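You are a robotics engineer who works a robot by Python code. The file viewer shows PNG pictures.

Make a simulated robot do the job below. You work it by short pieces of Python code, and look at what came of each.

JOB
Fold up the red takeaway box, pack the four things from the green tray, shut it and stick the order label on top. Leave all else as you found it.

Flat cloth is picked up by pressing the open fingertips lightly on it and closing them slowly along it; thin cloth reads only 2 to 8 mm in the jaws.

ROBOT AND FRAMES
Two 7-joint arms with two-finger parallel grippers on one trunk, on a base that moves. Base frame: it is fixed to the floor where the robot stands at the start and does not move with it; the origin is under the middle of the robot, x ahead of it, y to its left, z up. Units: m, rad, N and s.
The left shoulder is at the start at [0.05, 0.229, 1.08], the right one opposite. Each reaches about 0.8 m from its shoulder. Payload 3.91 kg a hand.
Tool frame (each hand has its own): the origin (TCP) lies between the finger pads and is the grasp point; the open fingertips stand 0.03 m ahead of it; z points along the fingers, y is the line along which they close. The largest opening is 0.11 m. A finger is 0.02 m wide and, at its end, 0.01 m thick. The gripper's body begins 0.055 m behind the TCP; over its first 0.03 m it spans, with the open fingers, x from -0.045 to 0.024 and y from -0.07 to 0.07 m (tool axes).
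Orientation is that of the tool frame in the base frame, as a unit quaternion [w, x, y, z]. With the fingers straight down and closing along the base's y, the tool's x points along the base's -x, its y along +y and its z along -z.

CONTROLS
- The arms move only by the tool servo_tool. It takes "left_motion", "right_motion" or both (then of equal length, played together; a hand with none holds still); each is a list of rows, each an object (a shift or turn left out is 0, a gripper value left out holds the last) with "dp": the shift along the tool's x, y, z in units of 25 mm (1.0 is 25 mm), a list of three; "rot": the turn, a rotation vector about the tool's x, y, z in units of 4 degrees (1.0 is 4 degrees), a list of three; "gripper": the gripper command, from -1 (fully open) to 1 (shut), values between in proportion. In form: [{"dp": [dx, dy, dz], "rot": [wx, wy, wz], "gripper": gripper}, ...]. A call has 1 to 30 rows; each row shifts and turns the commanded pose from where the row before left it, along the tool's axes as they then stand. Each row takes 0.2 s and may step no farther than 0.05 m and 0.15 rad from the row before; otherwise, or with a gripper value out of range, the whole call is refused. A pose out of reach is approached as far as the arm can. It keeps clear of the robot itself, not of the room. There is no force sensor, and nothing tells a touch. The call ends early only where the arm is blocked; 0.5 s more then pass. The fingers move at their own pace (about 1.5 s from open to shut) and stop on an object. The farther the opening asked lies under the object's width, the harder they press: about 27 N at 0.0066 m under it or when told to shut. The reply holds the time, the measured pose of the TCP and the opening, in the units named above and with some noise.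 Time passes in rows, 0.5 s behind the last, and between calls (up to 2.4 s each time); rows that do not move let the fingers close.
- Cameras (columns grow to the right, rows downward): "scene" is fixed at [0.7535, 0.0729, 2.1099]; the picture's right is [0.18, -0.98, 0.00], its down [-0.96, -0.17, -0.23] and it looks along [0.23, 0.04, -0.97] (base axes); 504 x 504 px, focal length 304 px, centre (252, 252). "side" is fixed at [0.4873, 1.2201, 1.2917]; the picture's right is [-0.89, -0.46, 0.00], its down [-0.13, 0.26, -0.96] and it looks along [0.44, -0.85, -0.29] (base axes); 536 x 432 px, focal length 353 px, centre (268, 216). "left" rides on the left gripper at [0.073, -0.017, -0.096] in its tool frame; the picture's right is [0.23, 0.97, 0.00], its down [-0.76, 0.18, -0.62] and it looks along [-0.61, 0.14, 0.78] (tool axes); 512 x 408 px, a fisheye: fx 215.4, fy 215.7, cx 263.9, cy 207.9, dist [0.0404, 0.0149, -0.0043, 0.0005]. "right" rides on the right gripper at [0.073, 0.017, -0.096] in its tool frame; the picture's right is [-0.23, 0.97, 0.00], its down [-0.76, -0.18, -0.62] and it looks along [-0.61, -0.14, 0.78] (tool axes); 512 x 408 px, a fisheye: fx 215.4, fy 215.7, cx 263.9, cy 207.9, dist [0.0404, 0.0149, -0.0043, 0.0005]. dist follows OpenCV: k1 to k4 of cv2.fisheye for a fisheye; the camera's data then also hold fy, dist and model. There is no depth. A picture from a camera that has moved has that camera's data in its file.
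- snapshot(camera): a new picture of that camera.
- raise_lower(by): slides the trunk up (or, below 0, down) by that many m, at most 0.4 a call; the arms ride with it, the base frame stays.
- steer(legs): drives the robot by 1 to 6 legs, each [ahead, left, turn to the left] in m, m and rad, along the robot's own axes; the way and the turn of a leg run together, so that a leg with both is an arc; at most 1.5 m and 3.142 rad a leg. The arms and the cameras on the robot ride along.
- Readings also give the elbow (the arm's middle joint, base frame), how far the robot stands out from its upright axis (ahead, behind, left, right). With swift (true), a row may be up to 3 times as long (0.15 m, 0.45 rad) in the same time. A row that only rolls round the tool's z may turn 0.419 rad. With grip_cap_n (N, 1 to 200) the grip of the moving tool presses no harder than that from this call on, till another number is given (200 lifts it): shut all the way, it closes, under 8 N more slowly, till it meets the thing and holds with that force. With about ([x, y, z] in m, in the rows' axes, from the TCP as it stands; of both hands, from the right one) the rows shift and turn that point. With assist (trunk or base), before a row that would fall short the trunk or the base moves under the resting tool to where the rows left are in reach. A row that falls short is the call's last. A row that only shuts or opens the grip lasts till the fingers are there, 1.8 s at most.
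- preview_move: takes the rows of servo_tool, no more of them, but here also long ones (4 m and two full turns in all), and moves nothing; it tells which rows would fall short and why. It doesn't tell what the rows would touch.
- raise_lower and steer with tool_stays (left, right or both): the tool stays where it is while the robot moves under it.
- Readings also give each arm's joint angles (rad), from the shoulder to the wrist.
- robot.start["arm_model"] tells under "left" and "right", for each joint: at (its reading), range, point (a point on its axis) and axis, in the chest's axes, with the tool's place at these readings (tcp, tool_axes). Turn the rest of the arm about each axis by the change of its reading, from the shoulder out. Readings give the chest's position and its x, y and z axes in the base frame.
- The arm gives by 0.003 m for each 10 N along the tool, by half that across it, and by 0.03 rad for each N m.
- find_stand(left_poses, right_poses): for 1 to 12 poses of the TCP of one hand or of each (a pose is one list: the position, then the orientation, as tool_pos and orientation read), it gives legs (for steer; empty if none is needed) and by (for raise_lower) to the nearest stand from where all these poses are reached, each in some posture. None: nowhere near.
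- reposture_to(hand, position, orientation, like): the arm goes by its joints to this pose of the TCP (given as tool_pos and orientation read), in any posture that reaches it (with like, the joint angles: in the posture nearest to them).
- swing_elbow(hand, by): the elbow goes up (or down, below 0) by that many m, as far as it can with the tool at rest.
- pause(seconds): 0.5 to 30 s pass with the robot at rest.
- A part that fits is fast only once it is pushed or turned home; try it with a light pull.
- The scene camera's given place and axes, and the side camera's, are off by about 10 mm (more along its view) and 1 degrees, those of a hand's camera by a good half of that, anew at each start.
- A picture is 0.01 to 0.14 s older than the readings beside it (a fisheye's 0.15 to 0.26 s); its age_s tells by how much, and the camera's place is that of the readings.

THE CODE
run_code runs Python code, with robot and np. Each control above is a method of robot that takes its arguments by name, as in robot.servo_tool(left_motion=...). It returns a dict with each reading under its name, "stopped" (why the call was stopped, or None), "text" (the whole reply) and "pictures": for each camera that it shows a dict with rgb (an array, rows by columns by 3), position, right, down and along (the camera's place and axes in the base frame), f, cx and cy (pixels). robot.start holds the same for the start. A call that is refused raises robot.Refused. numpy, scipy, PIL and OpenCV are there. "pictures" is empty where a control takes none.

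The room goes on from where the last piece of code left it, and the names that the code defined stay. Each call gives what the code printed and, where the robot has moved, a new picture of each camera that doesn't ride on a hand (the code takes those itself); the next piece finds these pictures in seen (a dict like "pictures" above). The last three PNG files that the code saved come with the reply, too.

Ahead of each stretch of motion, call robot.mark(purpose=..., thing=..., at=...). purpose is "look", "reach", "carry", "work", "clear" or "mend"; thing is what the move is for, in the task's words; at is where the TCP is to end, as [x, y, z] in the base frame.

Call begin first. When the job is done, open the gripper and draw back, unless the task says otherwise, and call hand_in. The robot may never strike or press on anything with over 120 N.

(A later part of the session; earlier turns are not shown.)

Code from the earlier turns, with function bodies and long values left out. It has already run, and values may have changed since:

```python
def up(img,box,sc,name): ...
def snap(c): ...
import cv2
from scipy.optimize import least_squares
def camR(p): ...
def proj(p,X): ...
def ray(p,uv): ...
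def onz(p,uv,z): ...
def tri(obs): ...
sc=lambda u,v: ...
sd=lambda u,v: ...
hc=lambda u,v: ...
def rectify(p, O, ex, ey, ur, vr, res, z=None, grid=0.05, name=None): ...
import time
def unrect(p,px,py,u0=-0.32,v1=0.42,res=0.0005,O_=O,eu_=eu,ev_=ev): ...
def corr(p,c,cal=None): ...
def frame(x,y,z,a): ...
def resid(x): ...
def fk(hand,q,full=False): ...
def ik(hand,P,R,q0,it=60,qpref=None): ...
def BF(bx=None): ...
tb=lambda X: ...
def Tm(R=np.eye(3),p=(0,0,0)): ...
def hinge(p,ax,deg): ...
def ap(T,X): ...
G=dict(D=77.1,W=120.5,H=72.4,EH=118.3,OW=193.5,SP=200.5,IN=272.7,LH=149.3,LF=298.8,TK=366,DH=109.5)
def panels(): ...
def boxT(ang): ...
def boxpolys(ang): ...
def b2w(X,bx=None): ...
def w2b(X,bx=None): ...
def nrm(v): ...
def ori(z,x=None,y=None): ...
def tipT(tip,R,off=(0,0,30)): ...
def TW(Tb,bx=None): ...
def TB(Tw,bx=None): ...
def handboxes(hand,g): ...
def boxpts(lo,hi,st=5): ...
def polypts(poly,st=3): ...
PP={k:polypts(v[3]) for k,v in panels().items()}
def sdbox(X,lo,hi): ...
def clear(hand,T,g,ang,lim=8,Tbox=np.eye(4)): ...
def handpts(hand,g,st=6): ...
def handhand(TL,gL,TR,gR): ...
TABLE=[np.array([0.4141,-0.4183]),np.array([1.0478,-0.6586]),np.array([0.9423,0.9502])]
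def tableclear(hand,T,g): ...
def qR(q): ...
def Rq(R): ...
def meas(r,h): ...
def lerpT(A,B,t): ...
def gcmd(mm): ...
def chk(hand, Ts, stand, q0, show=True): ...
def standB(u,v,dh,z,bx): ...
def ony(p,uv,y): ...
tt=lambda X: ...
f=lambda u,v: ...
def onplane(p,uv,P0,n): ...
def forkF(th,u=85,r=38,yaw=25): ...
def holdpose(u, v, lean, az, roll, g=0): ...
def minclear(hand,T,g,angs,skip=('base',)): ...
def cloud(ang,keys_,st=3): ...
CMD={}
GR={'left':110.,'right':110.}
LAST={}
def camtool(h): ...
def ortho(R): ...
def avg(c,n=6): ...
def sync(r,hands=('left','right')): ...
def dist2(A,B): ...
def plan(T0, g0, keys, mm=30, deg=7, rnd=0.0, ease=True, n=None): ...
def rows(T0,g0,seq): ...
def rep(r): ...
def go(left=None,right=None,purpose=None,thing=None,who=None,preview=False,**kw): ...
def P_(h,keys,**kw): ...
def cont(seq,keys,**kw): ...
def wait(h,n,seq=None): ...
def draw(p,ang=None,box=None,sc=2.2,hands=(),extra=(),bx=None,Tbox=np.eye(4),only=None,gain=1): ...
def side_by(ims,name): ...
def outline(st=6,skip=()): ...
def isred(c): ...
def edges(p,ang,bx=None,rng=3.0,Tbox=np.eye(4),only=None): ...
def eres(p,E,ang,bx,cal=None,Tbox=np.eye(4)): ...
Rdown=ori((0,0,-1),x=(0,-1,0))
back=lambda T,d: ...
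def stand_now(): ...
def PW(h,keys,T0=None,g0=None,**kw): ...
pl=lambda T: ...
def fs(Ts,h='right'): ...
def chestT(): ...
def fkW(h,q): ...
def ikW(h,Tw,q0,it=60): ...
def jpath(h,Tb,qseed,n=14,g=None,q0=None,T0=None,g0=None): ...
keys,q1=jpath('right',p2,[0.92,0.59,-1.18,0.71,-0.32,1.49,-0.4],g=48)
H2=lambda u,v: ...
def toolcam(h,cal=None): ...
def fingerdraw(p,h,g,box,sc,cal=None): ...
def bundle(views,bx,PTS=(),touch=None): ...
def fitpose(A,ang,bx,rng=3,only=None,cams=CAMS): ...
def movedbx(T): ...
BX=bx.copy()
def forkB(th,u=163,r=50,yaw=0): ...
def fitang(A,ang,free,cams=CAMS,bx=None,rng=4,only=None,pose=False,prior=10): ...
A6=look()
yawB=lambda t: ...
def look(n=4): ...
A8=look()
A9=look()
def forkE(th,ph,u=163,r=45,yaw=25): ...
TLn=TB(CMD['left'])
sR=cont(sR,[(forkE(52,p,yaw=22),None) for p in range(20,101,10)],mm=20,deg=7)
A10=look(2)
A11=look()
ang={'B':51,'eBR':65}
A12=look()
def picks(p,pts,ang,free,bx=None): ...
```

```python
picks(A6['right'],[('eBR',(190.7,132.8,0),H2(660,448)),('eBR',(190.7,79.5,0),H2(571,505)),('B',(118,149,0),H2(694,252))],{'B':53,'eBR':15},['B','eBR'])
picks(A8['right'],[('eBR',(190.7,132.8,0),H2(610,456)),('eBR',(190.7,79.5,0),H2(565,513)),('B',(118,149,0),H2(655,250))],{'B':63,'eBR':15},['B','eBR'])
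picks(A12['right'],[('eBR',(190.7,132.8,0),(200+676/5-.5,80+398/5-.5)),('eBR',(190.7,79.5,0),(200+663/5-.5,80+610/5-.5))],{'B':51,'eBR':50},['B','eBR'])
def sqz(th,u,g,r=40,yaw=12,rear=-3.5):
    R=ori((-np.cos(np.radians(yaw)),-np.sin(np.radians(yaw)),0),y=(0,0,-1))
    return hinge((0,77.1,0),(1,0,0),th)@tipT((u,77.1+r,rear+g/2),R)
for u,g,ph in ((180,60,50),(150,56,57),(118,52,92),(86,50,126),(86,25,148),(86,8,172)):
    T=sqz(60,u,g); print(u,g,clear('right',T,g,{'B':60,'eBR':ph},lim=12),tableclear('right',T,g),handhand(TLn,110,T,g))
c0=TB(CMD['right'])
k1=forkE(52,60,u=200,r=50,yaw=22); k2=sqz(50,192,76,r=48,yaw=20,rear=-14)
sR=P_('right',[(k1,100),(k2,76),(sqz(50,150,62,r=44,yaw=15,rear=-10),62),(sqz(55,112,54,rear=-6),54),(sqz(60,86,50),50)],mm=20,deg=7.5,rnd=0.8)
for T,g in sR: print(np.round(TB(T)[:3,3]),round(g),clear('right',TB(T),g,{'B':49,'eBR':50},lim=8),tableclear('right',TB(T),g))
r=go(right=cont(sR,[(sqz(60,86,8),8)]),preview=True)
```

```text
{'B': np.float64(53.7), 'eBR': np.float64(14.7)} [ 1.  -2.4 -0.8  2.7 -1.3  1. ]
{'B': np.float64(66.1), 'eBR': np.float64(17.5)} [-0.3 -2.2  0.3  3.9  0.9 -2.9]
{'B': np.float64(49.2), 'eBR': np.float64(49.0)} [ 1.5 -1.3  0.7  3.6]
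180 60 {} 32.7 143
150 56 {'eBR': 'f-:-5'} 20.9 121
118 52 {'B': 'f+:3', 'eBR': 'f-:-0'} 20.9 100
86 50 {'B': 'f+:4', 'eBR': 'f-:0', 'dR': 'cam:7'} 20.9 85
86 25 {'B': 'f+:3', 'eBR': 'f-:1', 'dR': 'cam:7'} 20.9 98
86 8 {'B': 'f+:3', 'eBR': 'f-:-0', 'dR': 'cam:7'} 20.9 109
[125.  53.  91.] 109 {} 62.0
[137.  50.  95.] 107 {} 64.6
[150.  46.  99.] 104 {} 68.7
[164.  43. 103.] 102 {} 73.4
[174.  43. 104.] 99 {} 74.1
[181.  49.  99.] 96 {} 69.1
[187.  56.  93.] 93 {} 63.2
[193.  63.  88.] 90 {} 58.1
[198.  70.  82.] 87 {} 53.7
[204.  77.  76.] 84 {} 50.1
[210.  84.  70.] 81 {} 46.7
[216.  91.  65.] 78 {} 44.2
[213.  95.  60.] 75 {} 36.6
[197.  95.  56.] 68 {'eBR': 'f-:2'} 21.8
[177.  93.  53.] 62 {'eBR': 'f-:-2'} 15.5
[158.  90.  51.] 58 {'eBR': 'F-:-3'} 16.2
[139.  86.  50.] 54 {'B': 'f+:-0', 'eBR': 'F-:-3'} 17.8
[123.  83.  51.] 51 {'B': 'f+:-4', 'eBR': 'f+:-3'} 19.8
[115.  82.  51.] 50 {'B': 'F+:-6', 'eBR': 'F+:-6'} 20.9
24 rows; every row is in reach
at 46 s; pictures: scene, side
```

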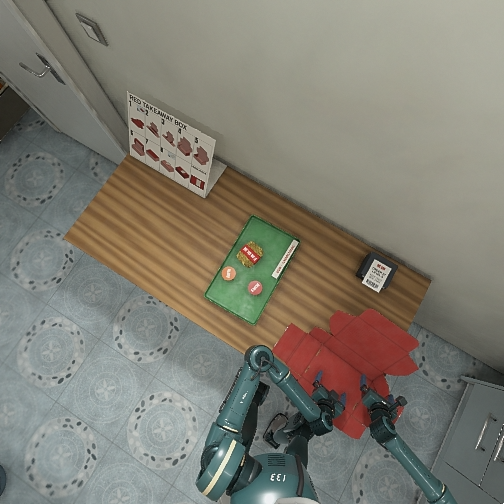

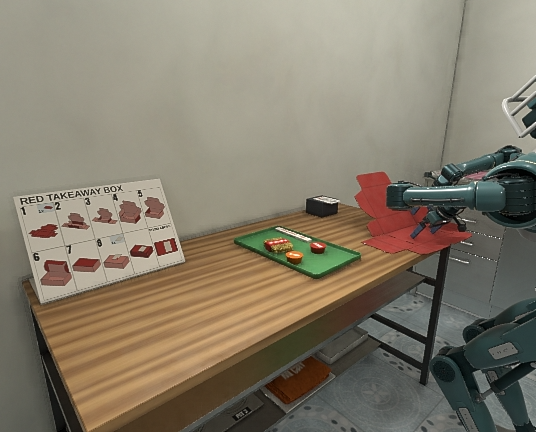

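```python
k2=sqz(50,192,58,r=46,yaw=18,rear=-14)
sR=P_('right',[(k1,90),(k2,58),(sqz(50,155,54,r=43,yaw=14,rear=-12),54),(sqz(54,115,50,rear=-7),50),(sqz(58,87,46),46)],mm=20,deg=7.5,rnd=0.8)
print([clear('right',TB(T),g,{'B':49,'eBR':50},lim=5) for T,g in sR])
sR=cont(sR,[(sqz(58,87,9),9,0.5)])
r=go(right=sR,purpose='work',thing='red takeaway box',grip_cap_n=8)
A13=look(3); ang={'B':58,'eBR':165}
draw(A13['right'],ang).save('a.png')
side_by([draw(A13['scene'],ang,(260,290,430,450),4),draw(A13['side'],ang,(330,130,500,290),4)],'c.png')
```

```text
[{}, {}, {}, {}, {}, {}, {}, {}, {}, {}, {}, {}, {}, {'eBR': 'f-:2'}, {'eBR': 'f-:-5'}, {'eBR': 'F-:-7'}, {'B': 'f+:1', 'eBR': 'F-:-8'}, {'B': 'f+:-3', 'eBR': 'c-:-5'}, {'B': 'F+:-5', 'eBR': 'c-:-6'}]
t=51.5 stopped: None chest [0.1954, -0.0879, 1.0791]
left tcpB [ -7.8 -41.1  31.4] err [ 1.9 -1.4  3.1] 0.6deg open 109.9 [ 1.4   0.2  -1.74  2.03 -2.43  1.55 -1.42]
right tcpB [116.1  99.8  39.5] err [-0.3 -1.  -0.2] 0.4deg open 31.4 [ 1.11  0.77 -1.46  1.08 -0.28  1.25 -1.31]
at 51 s; pictures: scene, side, a.png, c.png
```

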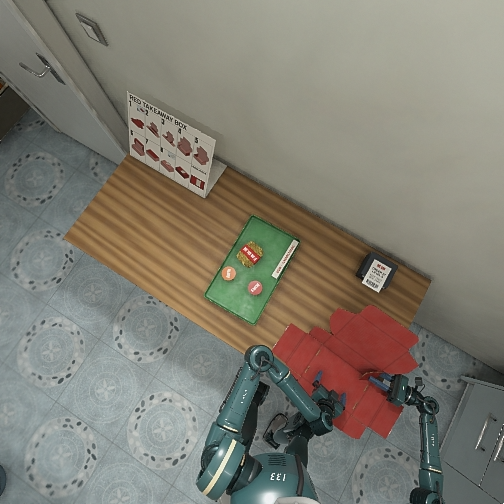

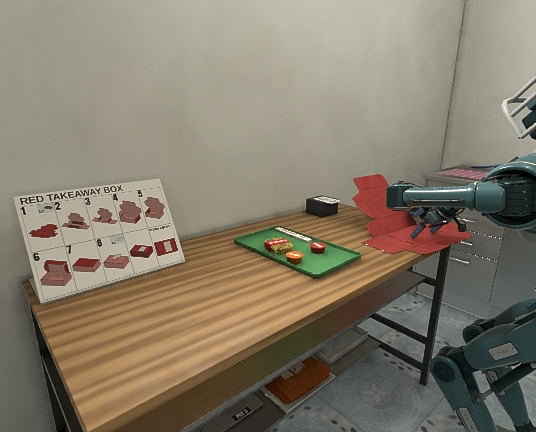

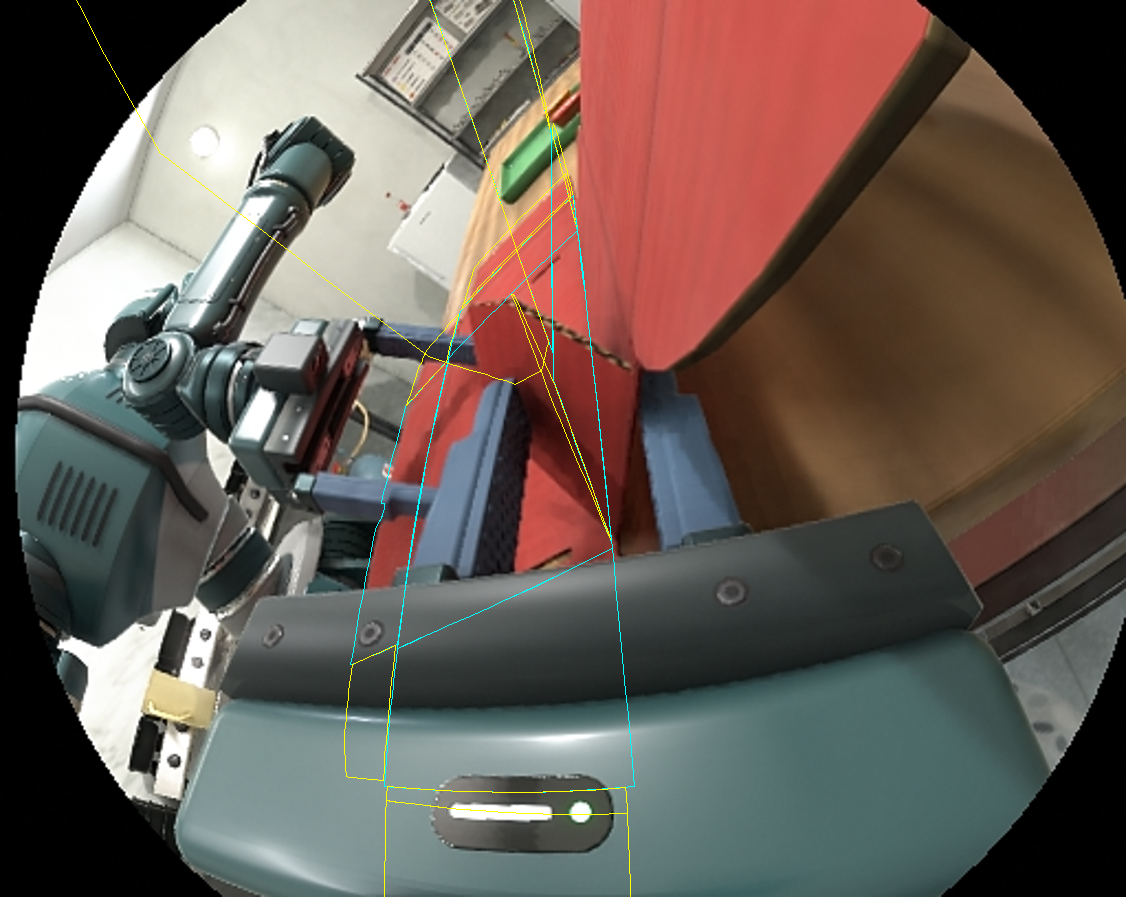

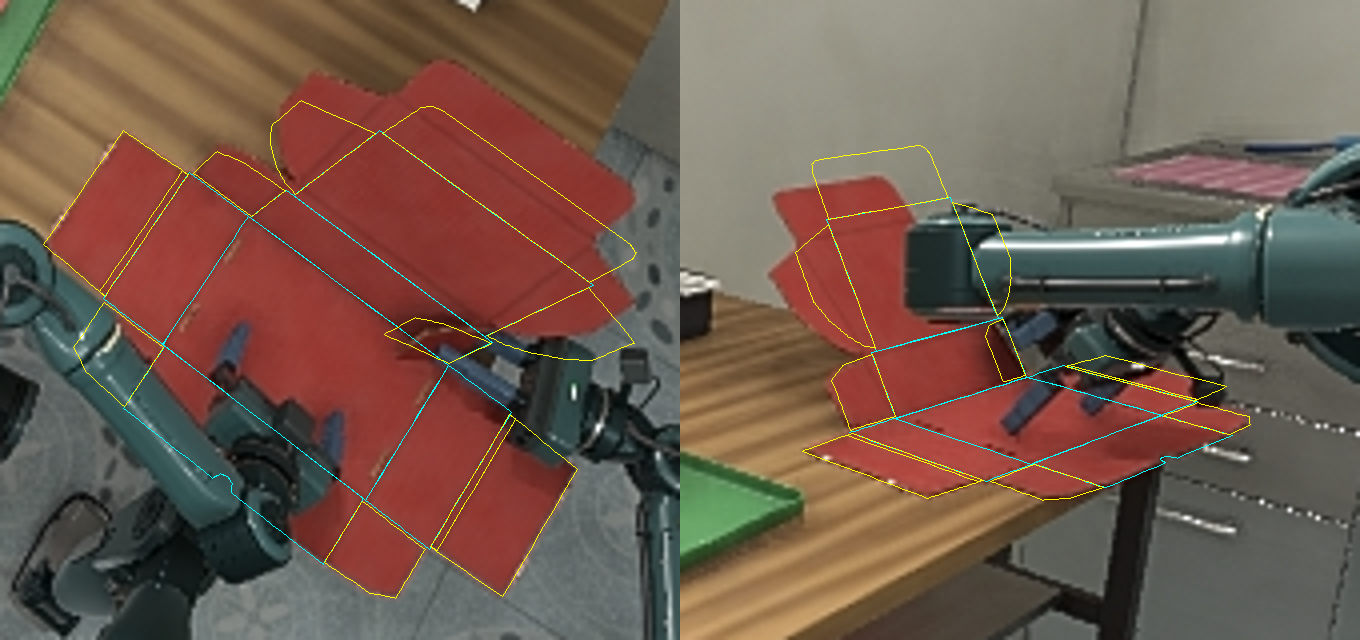

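```python
picks(A13['right'],[('eBR',(190.7,132.8,-2.5),H2(472,308)),('eBR',(168,144,-2.5),H2(515,304)),('B',(118.3,147.5,0),H2(634,366))],{'B':45,'eBR':140},['B','eBR'])
a13=fitang(A13,{'B':44,'eBR':140},['B','lid'],cams=['side','right','scene'],only=['lid','tuck','dL','dR','eBL'],rng=4)
draw(A13['right'],a13,(170,100,360,280),5).save('a.png')
print(LAST['r']['text'])
```

```text
{'B': np.float64(44.3), 'eBR': np.float64(145.6)} [ 0.5 -4.5 -4.3 -3.3  0.2  5.3]
fit [91, 31, 108] rms 1.08 {'B': 47.4, 'eBR': 140, 'lid': -4.4} 
time_s: 51.5
left_tool_pos: [0.5435, -0.278, 0.8327]
left_orientation: [0.293, 0.271, 0.913, -0.086]
left_opening: 0.1099
left_joint angles: [1.403, 0.201, -1.745, 2.033, -2.426, 1.546, -1.417]
left_elbow: [0.6283, 0.0262, 1.0228]
right_tool_pos: [0.6144, -0.4517, 0.8408]
right_orientation: [-0.499, 0.726, 0.249, 0.403]
right_opening: 0.0314
right_joint angles: [1.112, 0.77, -1.456, 1.079, -0.281, 1.255, -1.306]
right_elbow: [0.2696, -0.5876, 0.9775]
right joints allow a turn about the tool's z of: [4.712, -1.92]
trunk travel left (down, up): [-0.3, 0.203]
robot x, y, heading: [0.196, -0.091, -0.396]
stands out: [0.611, 0.295, 0.332, 0.492]
chest position: [0.1954, -0.0879, 1.0791]
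chest axes: [[0.922, -0.3872, 0.0007], [0.3872, 0.922, -0.0001], [-0.0006, 0.0004, 1.0]]
at 51 s; pictures: a.png
```

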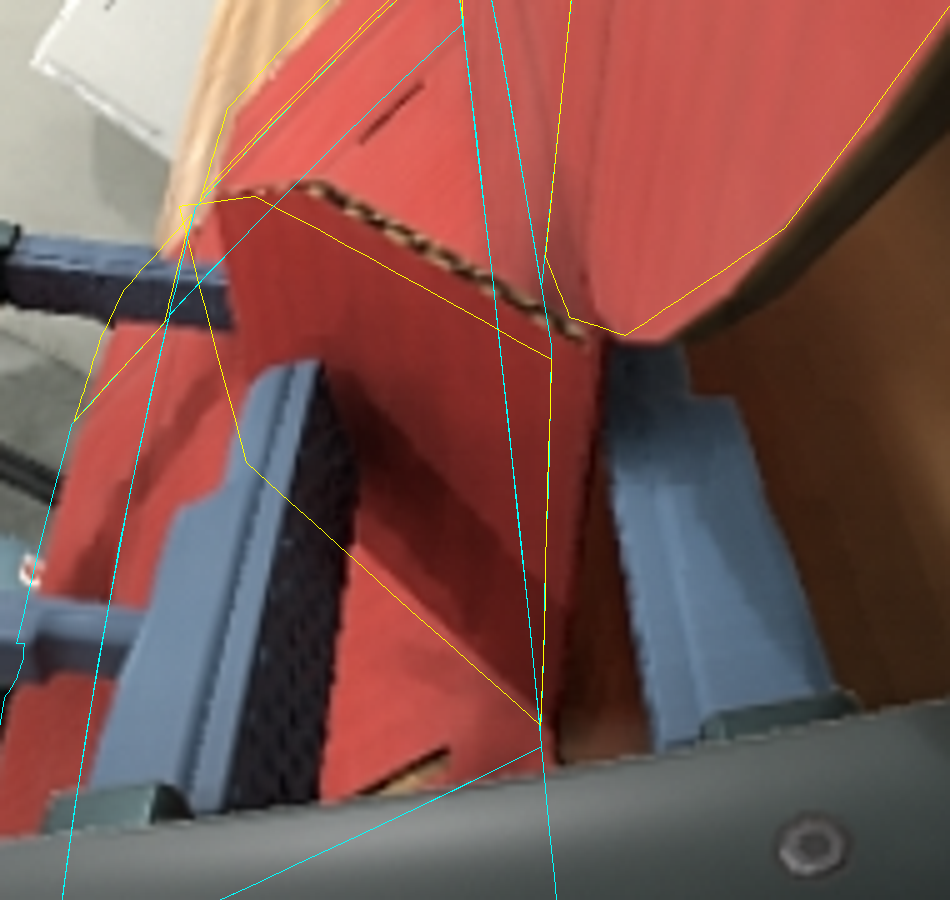

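```python
sR=P_('right',[(sqz(52,95,56,rear=-10),56),(sqz(50,150,70,r=43,yaw=14,rear=-14),70),(sqz(50,178,72,r=46,yaw=18,rear=-14),72)],mm=20,deg=7.5,rnd=0.6)
r=go(right=sR,purpose='clear',thing='red takeaway box')
A14=look(3); ang={'B':48,'eBR':72}
draw(A14['right'],ang).save('a.png')
side_by([draw(A14['scene'],ang,(260,290,430,450),4),draw(A14['side'],ang,(330,130,500,290),4)],'c.png')
```

```text
t=54.0 stopped: None chest [0.1954, -0.0879, 1.0791]
left tcpB [ -7.7 -41.2  31.4] err [ 2.  -1.4  3.1] 0.6deg open 109.9 [ 1.4   0.2  -1.74  2.03 -2.43  1.55 -1.42]
right tcpB [206.6  94.3  56.8] err [ 0.1 -1.5  0.3] 0.3deg open 72.2 [ 1.18  0.84 -1.48  0.91 -0.34  1.56 -1.17]
at 54 s; pictures: scene, side, a.png, c.png
```

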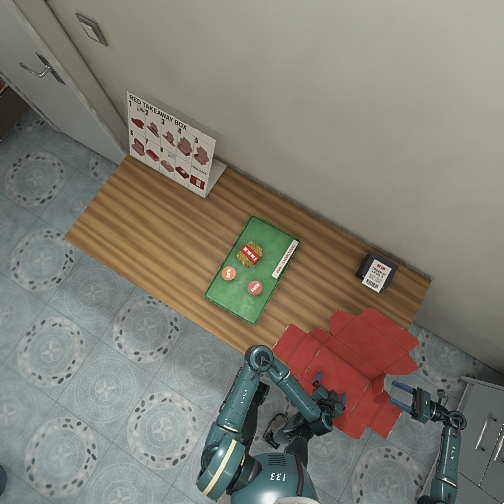

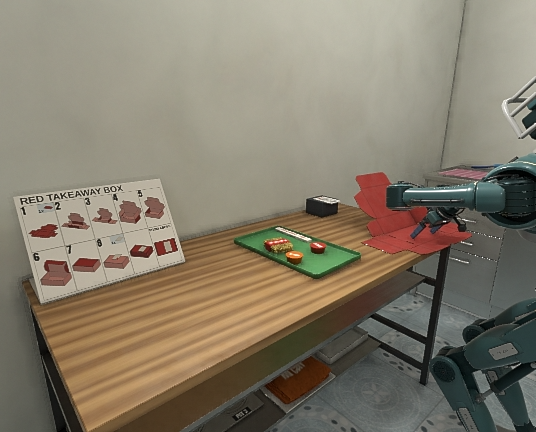

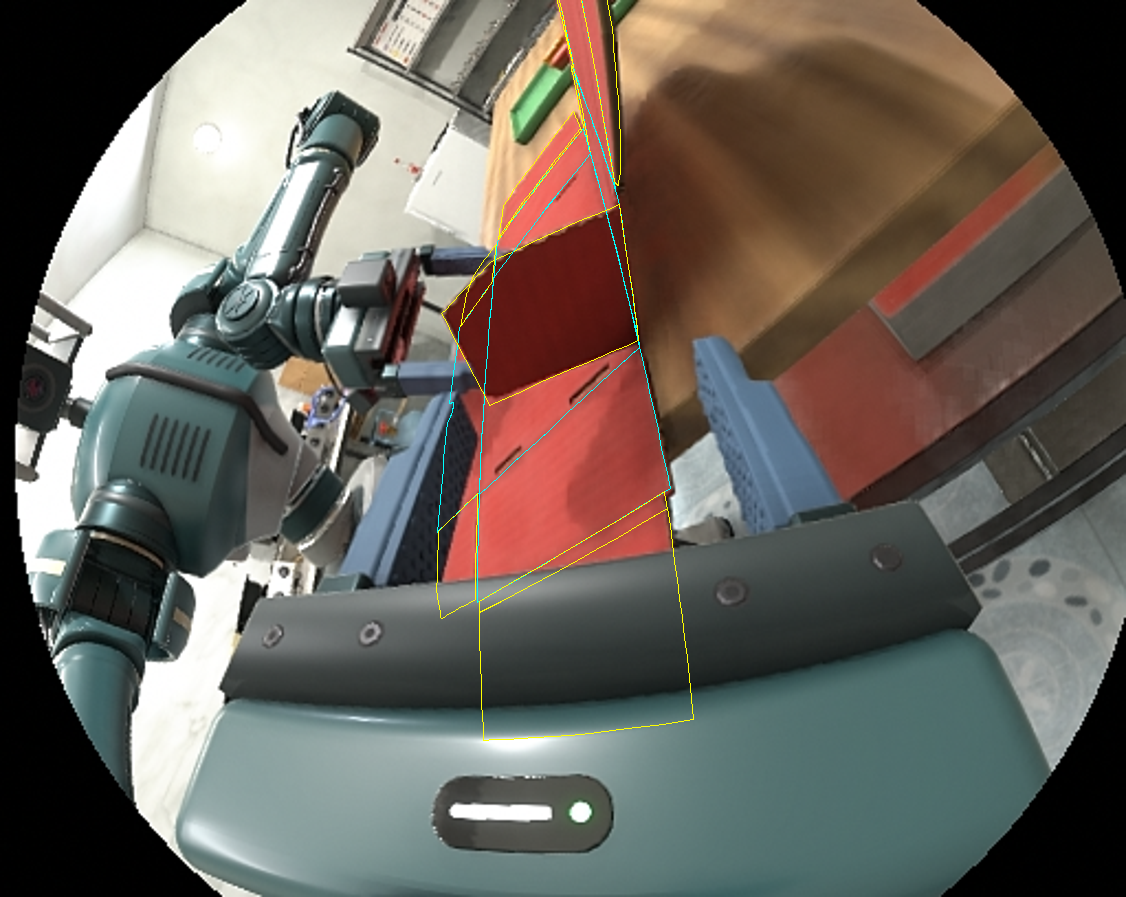

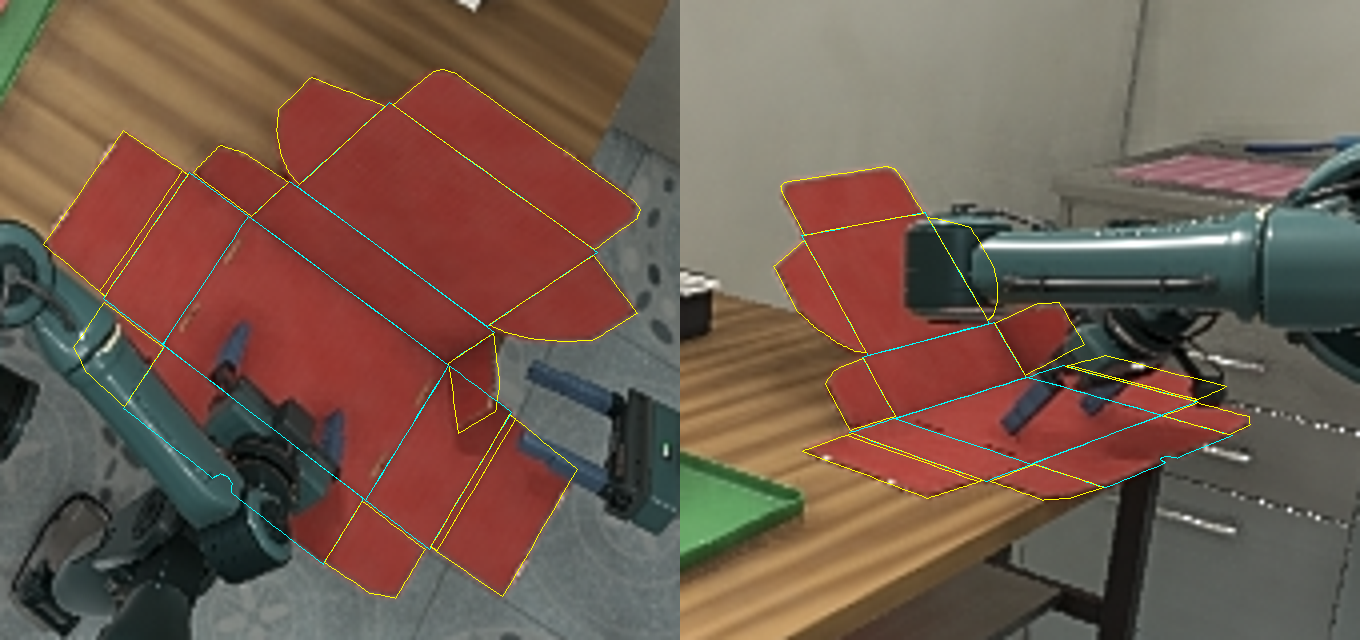

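```python
lib4=r'''
TH=2.6
KL=dict(F=237,B=237,lid=219,tuck=212,eFR=68,eFL=68,eBR=68,eBL=68,oR=154,oL=154,sR=148,sL=148,iR=148,iL=148,dR=140,dL=140)
PAN=panels()
def area_c(poly):
    m=cv2.moments(np.array(poly,np.float32)); return abs(m['m00']),np.array([m['m10']/m['m00'],m['m01']/m['m00'],0])
AC={k:area_c(v[3]) for k,v in PAN.items()}
PM={k:v-np.array([0,0,TH/2]) for k,v in PP.items()}
PE={k:polypts(PAN[k][3],st=6)-np.array([0,0,TH/2]) for k in PAN}
def boxT(ang):
    T={}
    for k,(par,h,ax,poly) in PAN.items():
        if par is None: T[k]=np.eye(4); continue
        a=ang.get(k,0)
        T[k]=T[par] if a==0 else T[par]@hinge((h[0],h[1],-TH/2),(ax[0],ax[1],0),a)
    return T
def hb2(hand,g):
    B=handboxes(hand,g)
    if g<1.5:
        for a in 'fFc': B[a]=(B[a+'-'][0],B[a+'+'][1]); del B[a+'-'],B[a+'+']
    return B
def hdist(hand,T,g,ang,keys,BT=None,names=False):
    BT=BT or boxT(ang); Ti=np.linalg.inv(T); best=(1e9,None)
    for k in keys:
        X=ap(Ti@BT[k],PM[k])
        for n,(lo,hi) in hb2(hand,g).items():
            d=sdbox(X,lo,hi).min()-TH/2
            if d<best[0]: best=(d,(k,n))
    return best if names else best[0]
def touch(hand,T,g,ang,keys,dirn,gap=0.):
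    # slide T along dirn (towards the panel) until it just touches
    T=T.copy(); dirn=nrm(dirn); BT=boxT(ang); T[:3,3]-=dirn*45
    for i in range(60):
        d=hdist(hand,T,g,ang,keys,BT)-gap
        if d<0.1: break
        T[:3,3]+=dirn*d
    return T
def children(k): return [c for c,v in PAN.items() if v[0]==k]
def subtree(k): return [k]+[x for c in children(k) for x in subtree(c)]
def qsim(ang,qmax,free,hands,ears=()):
    # frictionless rest state; hands: [(hand,T,g)]
    keys=sorted({x for k in free for x in subtree(k)}); HI=[(np.linalg.inv(T),hb2(h,g)) for h,T,g in hands]
    BT=boxT(ang); act=[]
    for Ti,HB in HI:
        for k in keys:
            X=ap(Ti@BT[k],PM[k])
            for n,(lo,hi) in HB.items():
                m=sdbox(X,lo,hi)<9
                if m.any(): act.append((Ti,k,PM[k][m],lo,hi))
    def E(x):
        a=dict(ang); a.update(zip(free,x)); BT=boxT(a); e=0
        for k in free:
            q=a[k]; qm=qmax.get(k,0); kk=0.011*KL[k]*np.pi/180
            e+=kk/2*(min(q,qm)-qm/2)**2+(kk/4*(q*q-qm*qm) if q>qm else 0)+2*max(0,q-145)**2+0.3*max(0,-q)**2
        for k in keys: e+=AC[k][0]*0.45e-6*9.81*(BT[k][2,:3]@AC[k][1]+BT[k][2,3])
        for Ti,k,X,lo,hi in act: e+=3*np.maximum(0,TH/2-sdbox(ap(Ti@BT[k],X),lo,hi)).max()**2
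        for ek in ears:
            X=ap(BT[ek],PE[ek]); sd=ek[-1]; sg=1 if sd=='R' else -1
            e+=3*np.maximum(0,TH/2-X[:,2]-TH/2).max()**2*0+3*np.maximum(0,-X[:,2]).max()**2
            for w_,lo,hi in(('o',G['W'],G['OW']),('s',G['OW'],G['SP']),('i',G['SP'],G['IN'])):
                Y=ap(np.linalg.inv(BT[w_+sd]),X); m=(np.abs(Y[:,1])<77)&(Y[:,0]*sg>lo-1)&(Y[:,0]*sg<hi+1)&(Y[:,2]>-8)
                if m.any(): e+=3*np.maximum(0,-Y[m,2]).max()**2
        return e
    from scipy.optimize import minimize
    x0=np.array([ang.get(k,0) for k in free],float)
    S=minimize(E,x0,method='L-BFGS-B',bounds=[(v-5,v+5) for v in x0],options=dict(maxiter=25,eps=1e-3))
    a=dict(ang); a.update(zip(free,S.x.tolist()))
    return a
def simpath(hand,Ts,gs,ang,qmax,free,ears=(),sub=2.5,other=()):
    ang=dict(ang); qmax=dict(qmax); out=[]
    for i in range(len(Ts)):
        A=Ts[max(i-1,0)]; tip=lambda T:ap(T,[0,0,30.])[0]
        n=max(1,int(np.ceil(max(np.linalg.norm(tip(A)-tip(Ts[i])),np.linalg.norm(A[:3,3]-Ts[i][:3,3]),abs(gs[i]-gs[max(i-1,0)])/2)/sub)))
        for j in range(1,n+1):
            g=gs[max(i-1,0)]+(gs[i]-gs[max(i-1,0)])*j/n
            ang=qsim(ang,qmax,free,[(hand,lerpT(A,Ts[i],j/n),g)]+list(other),ears)
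            for k in free: qmax[k]=max(qmax.get(k,0),ang[k])
        out.append({k:round(ang[k]) for k in free})
    return out,ang,qmax
'''
exec(lib4); open('lib4.py','w').write(lib4)
ANG={'B':48,'eBR':73}; QMAX={'B':123,'eBR':145}
print(qsim(ANG,QMAX,['B','eBR'],[]))
print('stand in box frame',w2b(LAST['r']['chest position']),np.degrees(stand_now()[2]-BX[3]))
e1=nrm(TABLE[2]-TABLE[0]); print('table corner',w2b(np.r_[TABLE[0],0.8]),w2b(np.r_[TABLE[1],0.8]),w2b(np.r_[TABLE[2],0.8]))
RF=ori((-0.5,0.5,-0.707),x=(0,0.82,0.58))
def pushF(th,u=80):
    H=boxT({'F':th})['F']
    if th<=50:
        e=ap(H,[u,-149.6,-TH])[0]; T=Tm(RF,e-RF@np.array([10,0,8.]))
        return touch('right',T,0,{'F':th},['F'],RF[:,0])
    r=np.interp(th,[55,80,145],[52,54,56]); e=ap(H,[u-8,-77.1-r,-TH])[0]
    return touch('right',Tm(RF,e-RF@np.array([10,0,30.])),0,{'F':th},['F'],H[:3,2])
hL2=tipT((-45,22,2.2-3.0),Rdown)
ths=[0,10,20,30,40,50,60,70,80,95,110,125,135,145]
PF=[pushF(t) for t in ths]
for t,T in zip(ths,PF): print(t,np.round(ap(T,[0,0,30.])[0]),clear('right',T,0,dict(ANG,F=t),lim=15),tableclear('right',T,0),handhand(hL2,110,T,0),clear('left',hL2,110,dict(ANG,F=t),lim=15))
t0=time.time(); out,a_,q_=simpath('right',PF,[0]*len(PF),ANG,QMAX,['F','eFR']); print(out,time.time()-t0)
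```

```text
{'B': 49.23645873940839, 'eBR': 72.3318526343725}
stand in box frame [ -22.7251 -437.484   277.8   ] 3.702371546315965
table corner [175.4816 -94.398   -1.3   ] [107.9828 579.9637  -1.3   ] [-1284.9594  -231.8735    -1.3   ]
0 [  69. -147.  -24.] {'F': 'F+:2'} 32.4 142 {'base': 'f+:-1', 'oL': 'f+:10'}
10 [  69. -146.  -12.] {'F': 'F+:2'} 31.4 138 {'base': 'f+:-1', 'oL': 'f+:10'}
20 [  69. -143.    1.] {'F': 'F+:2'} 28.5 133 {'base': 'f+:-1', 'oL': 'f+:10'}
30 [  69. -138.   12.] {'F': 'F+:2'} 27.8 128 {'base': 'f+:-1', 'oL': 'f+:10'}
40 [  69. -131.   23.] {'F': 'F+:3'} 30.6 122 {'base': 'f+:-1', 'oL': 'f+:10'}
50 [  69. -122.   32.] {'F': 'F+:3'} 32.9 114 {'base': 'f+:-1', 'oL': 'f+:10'}
60 [  72. -113.   37.] {'F': 'f+:3'} 32.7 109 {'base': 'f+:-1', 'oL': 'f+:10'}
70 [  72. -106.   42.] {'F': 'f+:3'} 34.6 103 {'base': 'f+:-1', 'oL': 'f+:10'}
80 [ 72. -97.  46.] {'F': 'f+:2'} 37.3 97 {'base': 'f+:-1', 'oL': 'f+:10'}
95 [ 72. -85.  48.] {'F': 'f+:3'} 39.2 89 {'base': 'f+:-1', 'oL': 'f+:10'}
110 [ 72. -71.  46.] {'F': 'f+:2'} 37.9 81 {'base': 'f+:-1', 'oL': 'f+:10'}
125 [ 72. -58.  41.] {'F': 'f+:2'} 33.1 73 {'base': 'f+:-1', 'oL': 'f+:10'}
135 [ 72. -50.  36.] {'F': 'f+:2'} 28.1 67 {'base': 'f+:-1', 'oL': 'f+:10'}
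145 [ 72. -43.  30.] {'F': 'f+:2'} 21.7 62 {'base': 'f+:-1', 'oL': 'f+:10'}
[{'F': 0, 'eFR': 0}, {'F': 10, 'eFR': 0}, {'F': 20, 'eFR': 0}, {'F': 30, 'eFR': 0}, {'F': 40, 'eFR': 0}, {'F': 50, 'eFR': 0}, {'F': 60, 'eFR': 0}, {'F': 70, 'eFR': 0}, {'F': 80, 'eFR': 0}, {'F': 94, 'eFR': 0}, {'F': 109, 'eFR': 1}, {'F': 123, 'eFR': 1}, {'F': 132, 'eFR': 1}, {'F': 144, 'eFR': 2}] 2.7614340782165527
at 54 s; pictures: none, as the robot has not moved
```

```python
RE=ori((-0.15,0.33,-0.93),x=(0,0.94,0.33))
def pushE(hand,R,wall,ear,th,ph,a=52,r=44):
    sg=1 if ear[-1]=='R' else -1; sv=1 if wall=='B' else -1
    ang={wall:th,ear:ph}; H=boxT(ang)[ear]; e=ap(H,[sg*(118.3+a),sv*(77.1+r),-13])[0]
    return touch(hand,Tm(R,e-R@np.array([0,0,30.])),0,ang,[ear],H[:3,2])
phs=[0,15,30,45,60,75,90,105,120,132,142]
thE=lambda p:np.interp(p,[0,60,90,120,142],[72,75,72,66,59])
PEr=[pushE('right',RE,'F','eFR',thE(p),p) for p in phs]
for p,T in zip(phs,PEr): print(p,np.round(ap(T,[0,0,30.])[0]),clear('right',T,0,dict(ANG,F=thE(p),eFR=p),lim=15),handhand(hL2,110,T,0))
out,a_,q_=simpath('right',PEr,[0]*len(PEr),dict(ANG,F=72),dict(QMAX,F=145),['F','eFR']); print(out)
def RS(t,sg=1):
    t=np.radians(t); return ori((-sg*np.cos(t),0,-np.sin(t)),x=(-sg*np.sin(t),0,np.cos(t)))
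tips=[(258,-24,25),(256,0,27),(246,25,30),(226,45,34),(200,55,38),(176,56,42),(156,56,45),(140,56,47),(124,56,48),(110,54,48),(98,50,48)]
PS=[tipT((u,0,w),RS(t)) for u,w,t in tips]
A_=dict(ANG,F=72,eFR=69); Q_=dict(QMAX,F=145,eFR=138)
t0=time.time(); out,a_,q_=simpath('right',PS,[0]*len(PS),A_,Q_,['oR','sR','iR','eFR','eBR','F','B'],ears=['eFR','eBR'],sub=3); print(time.time()-t0)
for o,T,tp in zip(out,PS,tips): print(tp,o,clear('right',T,0,dict(A_,**o),lim=10),tableclear('right',T,0))
```

```text
0 [ 170. -101.   37.] {'eFR': 'f+:3'} 134
15 [172. -90.  41.] {'eFR': 'f-:3'} 133
30 [171. -77.  45.] {'eFR': 'f-:3'} 126
45 [166. -64.  48.] {'eFR': 'f-:2'} 114
60 [157. -52.  51.] {'eFR': 'f-:2'} 99
75 [144. -45.  54.] {'eFR': 'f-:2'} 86
90 [129. -41.  57.] {'eFR': 'f-:3'} 73
105 [118. -43.  59.] {'eFR': 'f-:3'} 68
120 [105. -47.  60.] {'eFR': 'f-:3'} 63
132 [ 95. -55.  60.] {'eFR': 'f-:3'} 52
142 [ 86. -63.  59.] {'eFR': 'f-:2'} 44
[{'F': 72, 'eFR': 0}, {'F': 74, 'eFR': 13}, {'F': 77, 'eFR': 27}, {'F': 79, 'eFR': 41}, {'F': 79, 'eFR': 58}, {'F': 72, 'eFR': 75}, {'F': 71, 'eFR': 90}, {'F': 71, 'eFR': 104}, {'F': 69, 'eFR': 120}, {'F': 65, 'eFR': 133}, {'F': 61, 'eFR': 143}]
20.39609956741333
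(258, -24, 25) {'oR': 0, 'sR': 0, 'iR': 0, 'eFR': 69, 'eBR': 72, 'F': 72, 'B': 49} {'iR': 'f+:6'} 85.9
(256, 0, 27) {'oR': 4, 'sR': 5, 'iR': 4, 'eFR': 69, 'eBR': 72, 'F': 72, 'B': 49} {'iR': 'f+:3'} 84.2
(246, 25, 30) {'oR': 0, 'sR': 3, 'iR': 3, 'eFR': 69, 'eBR': 72, 'F': 72, 'B': 49} {} 81.2
(226, 45, 34) {'oR': 0, 'sR': 3, 'iR': 3, 'eFR': 69, 'eBR': 72, 'F': 72, 'B': 49} {} 74.3
(200, 55, 38) {'oR': 0, 'sR': 3, 'iR': 3, 'eFR': 69, 'eBR': 72, 'F': 72, 'B': 49} {} 62.0
(176, 56, 42) {'oR': 0, 'sR': 3, 'iR': 3, 'eFR': 69, 'eBR': 72, 'F': 72, 'B': 49} {} 52.3
(156, 56, 45) {'oR': 0, 'sR': 3, 'iR': 3, 'eFR': 69, 'eBR': 72, 'F': 72, 'B': 49} {} 50.4
(140, 56, 47) {'oR': 0, 'sR': 3, 'iR': 3, 'eFR': 69, 'eBR': 72, 'F': 72, 'B': 49} {} 50.7
(124, 56, 48) {'oR': 0, 'sR': 3, 'iR': 3, 'eFR': 69, 'eBR': 72, 'F': 72, 'B': 49} {} 50.8
(110, 54, 48) {'oR': 0, 'sR': 3, 'iR': 3, 'eFR': 69, 'eBR': 72, 'F': 72, 'B': 49} {} 48.8
(98, 50, 48) {'oR': 0, 'sR': 3, 'iR': 3, 'eFR': 69, 'eBR': 72, 'F': 72, 'B': 49} {} 44.8
at 54 s; pictures: none, as the robot has not moved
```

```python
for dz in (0,20,40,60,80,110): print(dz,clear('right',Tm(p=(0,0,dz))@TB(CMD['right']),72,ANG,lim=20))
S2=list(stand_now()); S2[3]+=0.11
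_=chk('right',[TW(T) for T in PF[::3]+PEr[::3]],S2,q1)
```

```text
0 {}
20 {}
40 {}
60 {}
80 {}
110 {}
[ 0.69  1.05 -1.86  2.31 -0.35 -0.81 -1.24] err 0.000 0.00 marg 0.20 j4 elb [ 0.15 -0.49 -0.14] wr [ 0.17 -0.21 -0.26]
[ 0.55  1.11 -1.6   2.42 -0.16 -0.82 -1.45] err 0.000 0.00 marg 0.10 j4 elb [ 0.13 -0.5  -0.13] wr [ 0.18 -0.21 -0.22]
[ 0.56  1.14 -1.47  2.44  0.04 -0.82 -1.57] err 0.000 0.00 marg 0.07 j4 elb [ 0.13 -0.5  -0.12] wr [ 0.2  -0.22 -0.19]
[ 0.61  1.12 -1.4   2.4   0.2  -0.8  -1.66] err 0.000 0.00 marg 0.11 j4 elb [ 0.14 -0.5  -0.12] wr [ 0.23 -0.22 -0.18]
[ 0.66  1.08 -1.39  2.28  0.3  -0.74 -1.73] err 0.000 0.00 marg 0.23 j4 elb [ 0.15 -0.49 -0.13] wr [ 0.26 -0.22 -0.2 ]
[ 0.76  1.23 -1.38  2.44  0.65 -1.18 -1.78] err 0.000 0.00 marg 0.07 j4 elb [ 0.14 -0.52 -0.08] wr [ 0.25 -0.24 -0.15]
[ 0.85  1.18 -1.35  2.35  0.78 -1.2  -1.85] err 0.000 0.00 marg 0.16 j4 elb [ 0.16 -0.51 -0.09] wr [ 0.29 -0.24 -0.13]
[ 0.96  1.02 -1.39  2.28  0.81 -1.28 -1.81] err 0.000 0.00 marg 0.23 j4 elb [ 0.2  -0.48 -0.1 ] wr [ 0.31 -0.21 -0.13]
[ 1.01  0.91 -1.46  2.31  0.77 -1.36 -1.68] err 0.000 0.00 marg 0.21 j4 elb [ 0.23 -0.46 -0.11] wr [ 0.3  -0.17 -0.12]
at 54 s; pictures: none, as the robot has not moved
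```

```python
def trunk(by,purpose='reach',thing='red takeaway box',stays=None,who='right'):
    at=CMD[who][:3,3]+np.array([0,0,0 if stays in('both',who) else by])
    robot.mark(purpose=purpose,thing=thing,at=np.round(at,4).tolist())
    r=robot.raise_lower(by=by,**({'tool_stays':stays} if stays else {}))
    for h in('left','right'):
        if stays not in('both',h): CMD[h]=Tm(p=(0,0,by))@CMD[h]
    if r['stopped']: print(r['text'])
    rep(r); return r
r=trunk(0.15)
A15=look(3); a_,bx=fitang(A15,ANG,['B','lid'],cams=['scene','side','left'],pose=True)
draw(A15['left'],ANG).save('a.png')
```

```text
t=56.3 stopped: None chest [0.195, -0.0886, 1.2285]
left tcpB [ -8.6 -41.2 176.8] err [ 1.  -1.4 -1.5] 0.1deg open 110.1 [ 1.4   0.2  -1.75  2.03 -2.42  1.54 -1.41]
right tcpB [206.5  93.8 204.2] err [-0.  -2.  -2.3] 0.1deg open 72.2 [ 1.19  0.84 -1.5   0.91 -0.32  1.56 -1.18]
fit [226, 241, 152] rms 0.98 {'B': 49.6, 'eBR': 73, 'lid': -2.9} shift [0.8 1.5 0. ] turn -0.1
at 56 s; pictures: scene, side, a.png
```

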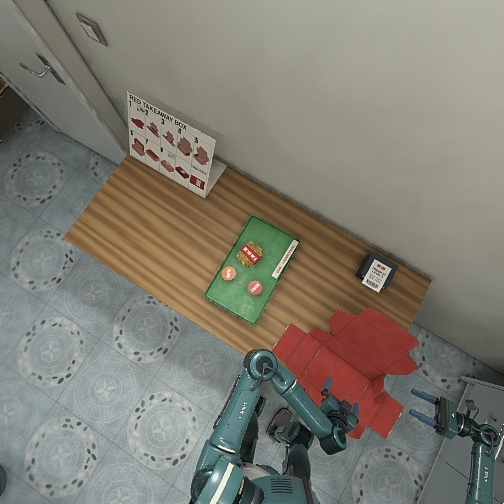

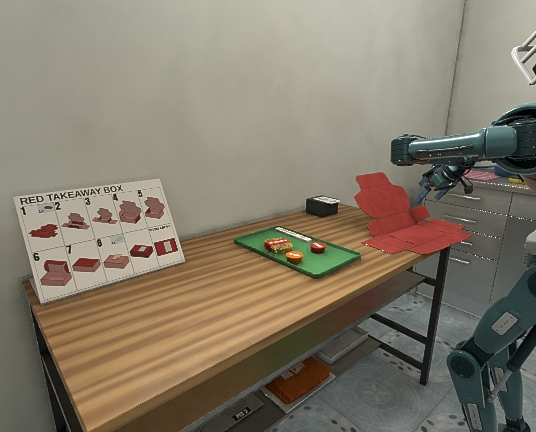

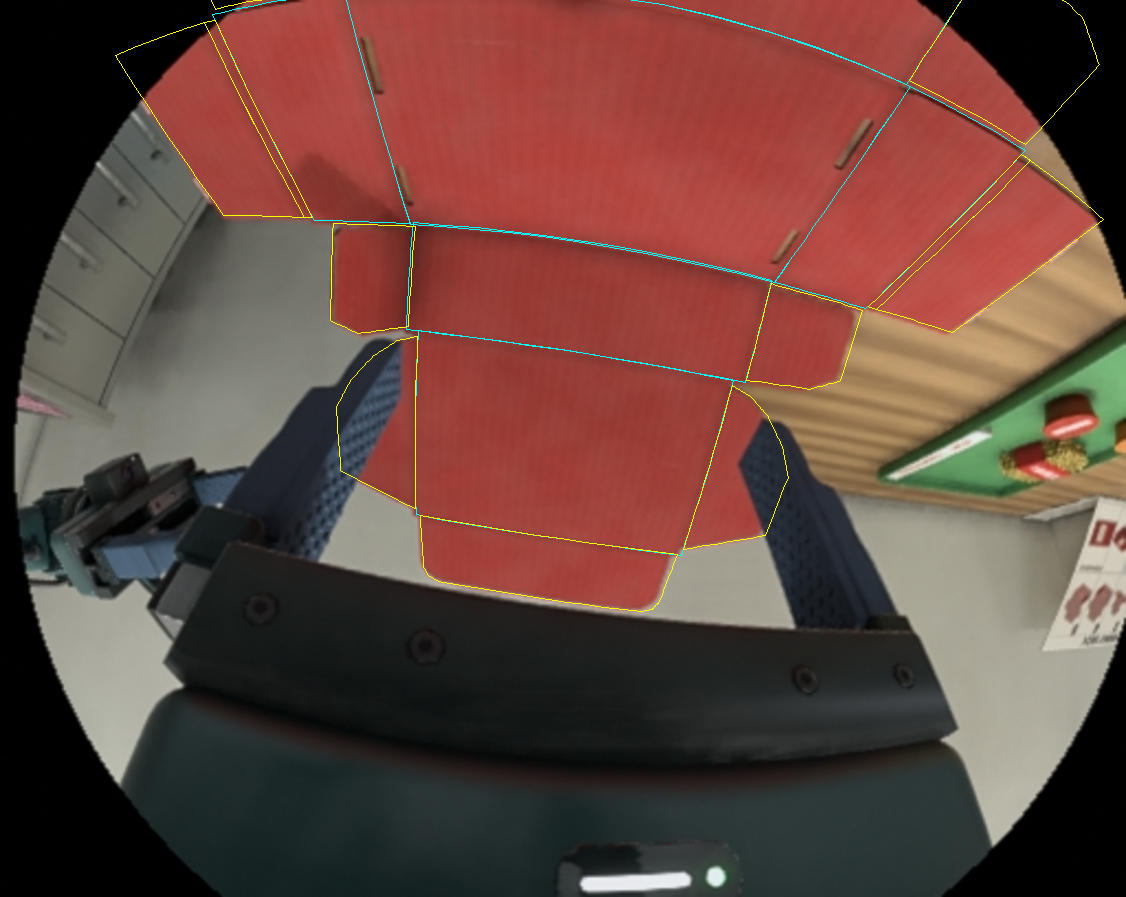

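```python
BX[:2]=(BX[:2]+bx[:2])/2
def tip(T): return ap(T,[0,0,30.])[0]
def showpath(h,sq,ang,lim=10,st=1,other=None):
    for T,g in sq[::st]:
        Tb=TB(T); print(np.round(tip(Tb)),round(g),clear(h,Tb,g,ang,lim=lim),'tab',tableclear(h,Tb,g),'' if other is None else (handhand(other[0],other[1],Tb,g) if h=='right' else handhand(Tb,g,other[0],other[1])))
preF=Tm(p=(12,-30,3))@PF[0]
abv=Tm(p=(45,-32,62))@PF[0]
for seed in ([0.69,1.05,-1.86,2.31,-0.35,-0.81,-1.24],[0.2,1.0,-0.9,2.2,-2.6,0.4,1.0]):
    keys,qq=jpath('right',abv,seed,g=0); print(qq)
    sR=plan(CMD['right'],GR['right'],keys+[(TW(preF),0),(TW(Tm(p=(0,-3,-2))@PF[0]),0)],mm=35,deg=8,rnd=0.6)
    showpath('right',sR,ANG,st=2,other=(hL2,110))
    full=cont(sR,[(T,None) for T in PF+PF[::-1][1:7]+PEr],mm=30)
    r=go(right=full,preview=True)
sL=P_('left',[(Tm(p=(0,0,30))@hL2,None),(hL2,None,0.5)],rnd=0.7); r=go(left=sL,preview=True)
```

```text
[ 0.2679  1.284  -1.4926  2.432  -0.413  -0.6798 -1.3469]
[171.  86. 185.] 70 {} tab 151.9 164
[145.  69. 129.] 61 {} tab 97.3 116
[119.  37.  74.] 49 {'eBR': 'f+:-4'} tab 46.4 79
[101. -11.  31.] 37 {'base': 'f+:8', 'oR': 'f+:9'} tab 9.2 66
[ 93. -73.  11.] 23 {'base': 'f+:-3', 'F': 'f+:2', 'eFR': 'f+:5', 'oR': 'f+:2', 'sR': 'body:10', 'iR': 'body:9'} tab -5.5 102
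[ 100. -138.   19.] 9 {'F': 'f+:6', 'eFR': 'f+:9'} tab 29.9 147
[ 104. -179.   20.] 0 {} tab 70.0 173
[  75. -163.  -24.] 0 {} tab 47.7 157
34 rows; every row is in reach
[-0.8518  0.2912 -0.0041  2.4322 -2.5043  0.8898 -0.0474]
[169.  81. 189.] 71 {} tab 154.5 161
[136.  46. 147.] 67 {} tab 111.3 112
[101.   3. 107.] 62 {'eBR': 'F+:6'} tab 71.6 65
[ 66. -44.  72.] 56 {'eBR': 'body:-12'} tab 33.3 42
[ 31. -94.  43.] 50 {'base': 'body:5', 'oR': 'body:8'} tab 6.5 46
[  -7. -145.   23.] 42 {'base': 'body:-7', 'F': 'body:-6', 'oR': 'body:7'} tab -10.1 17
[ -34. -181.   15.] 29 {'F': 'body:-6'} tab 7.1 40
[ -22. -184.   17.] 20 {'F': 'body:6'} tab 32.1 74
[  16. -179.   21.] 12 {} tab 55.7 119
[  72. -177.   29.] 5 {} tab 66.7 148
[ 103. -179.   17.] 0 {} tab 69.1 173
[  74. -162.  -24.] 0 {} tab 47.3 157
42 rows; every row is in reach
9 rows; every row is in reach
at 56 s; pictures: scene, side
```

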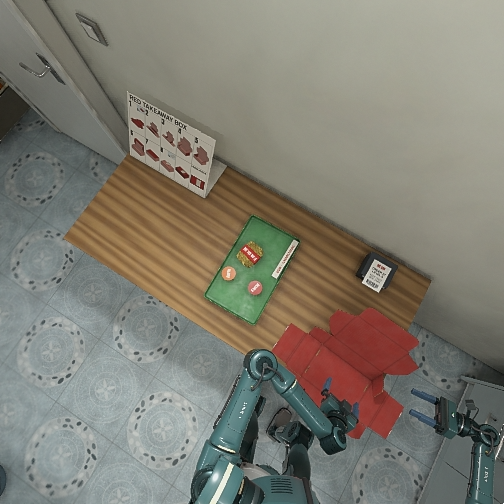

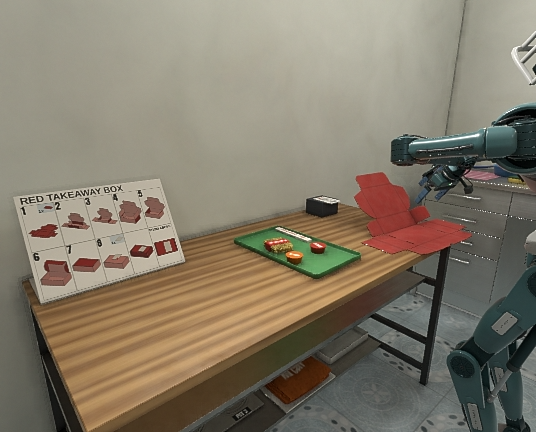

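```python
c0=TB(CMD['right'])
m1=lerpT(c0,abv,0.55); m1=tipT((160,-70,95),m1[:3,:3])
sR=P_('right',[(m1,10),(abv,0),(preF,0),(Tm(p=(0,-3,-2))@PF[0],0)],mm=32,deg=8,rnd=0.9)
showpath('right',sR,ANG,st=1,other=(hL2,110))
full=cont(sR,[(T,None) for T in PF+PF[::-1][1:7]+PEr],mm=30)
r=go(right=full,preview=True)
```

```text
[176.  78. 192.] 68 {} tab 160.2 168
[173.  58. 179.] 60 {} tab 149.2 160
[170.  34. 163.] 50 {} tab 136.3 149
[168.  10. 147.] 41 {} tab 123.5 139
[165. -14. 131.] 32 {} tab 110.7 134
[163. -38. 116.] 22 {} tab 98.0 135
[159. -62. 100.] 13 {} tab 85.9 141
[153. -86.  86.] 9 {} tab 73.8 146
[ 143. -109.   74.] 6 {} tab 63.8 152
[ 133. -133.   62.] 4 {} tab 63.3 154
[ 123. -157.   49.] 2 {} tab 68.5 161
[ 112. -173.   33.] 0 {} tab 70.9 169
[  99. -178.   10.] 0 {} tab 66.8 174
[  84. -172.  -12.] 0 {} tab 58.3 168
[  74. -161.  -24.] 0 {} tab 45.9 156
[  69. -150.  -26.] 0 {'F': 'F+:6'} tab 34.7 145
34 rows; every row is in reach
at 56 s; pictures: scene, side
```

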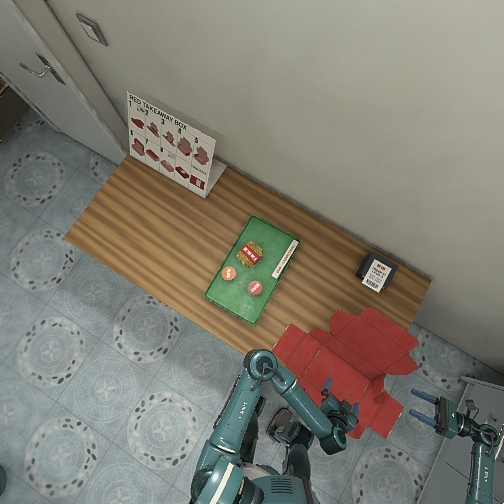

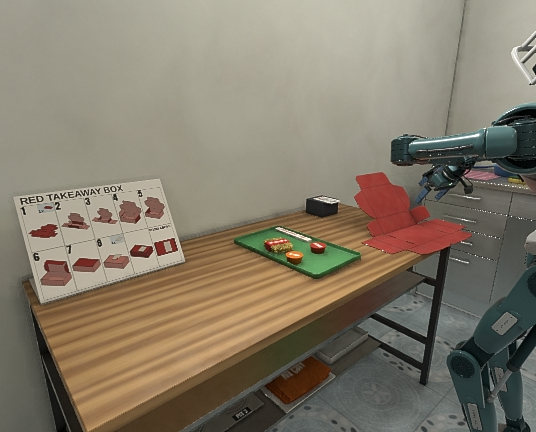

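```python
hL2=tipT((-45,22,-1.2),Rdown)
sL=P_('left',[(Tm(p=(0,0,30))@hL2,None),(hL2,None,0.35)],rnd=0.7,n=len(sR))
r=go(left=sL,right=sR,purpose='reach',thing='red takeaway box')
A16=look(2); draw(A16['right'],ANG).save('a.png'); draw(A16['left'],ANG).save('b.png')
```

```text
t=60.9 stopped: None chest [0.1945, -0.0881, 1.2306]
left tcpB [-44.2  21.   31.9] err [ 0.8 -1.   3.1] 0.1deg open 110.0 [ 1.19  0.13 -1.7   1.25 -1.88  1.29 -2.02]
right tcpB [  84.5 -167.6   -4.9] err [ 0.5 -2.4  0.1] 0.3deg open 1.0 [ 0.8   0.94 -2.09  2.17 -0.52 -0.83 -0.99]
at 61 s; pictures: scene, side, a.png, b.png
```

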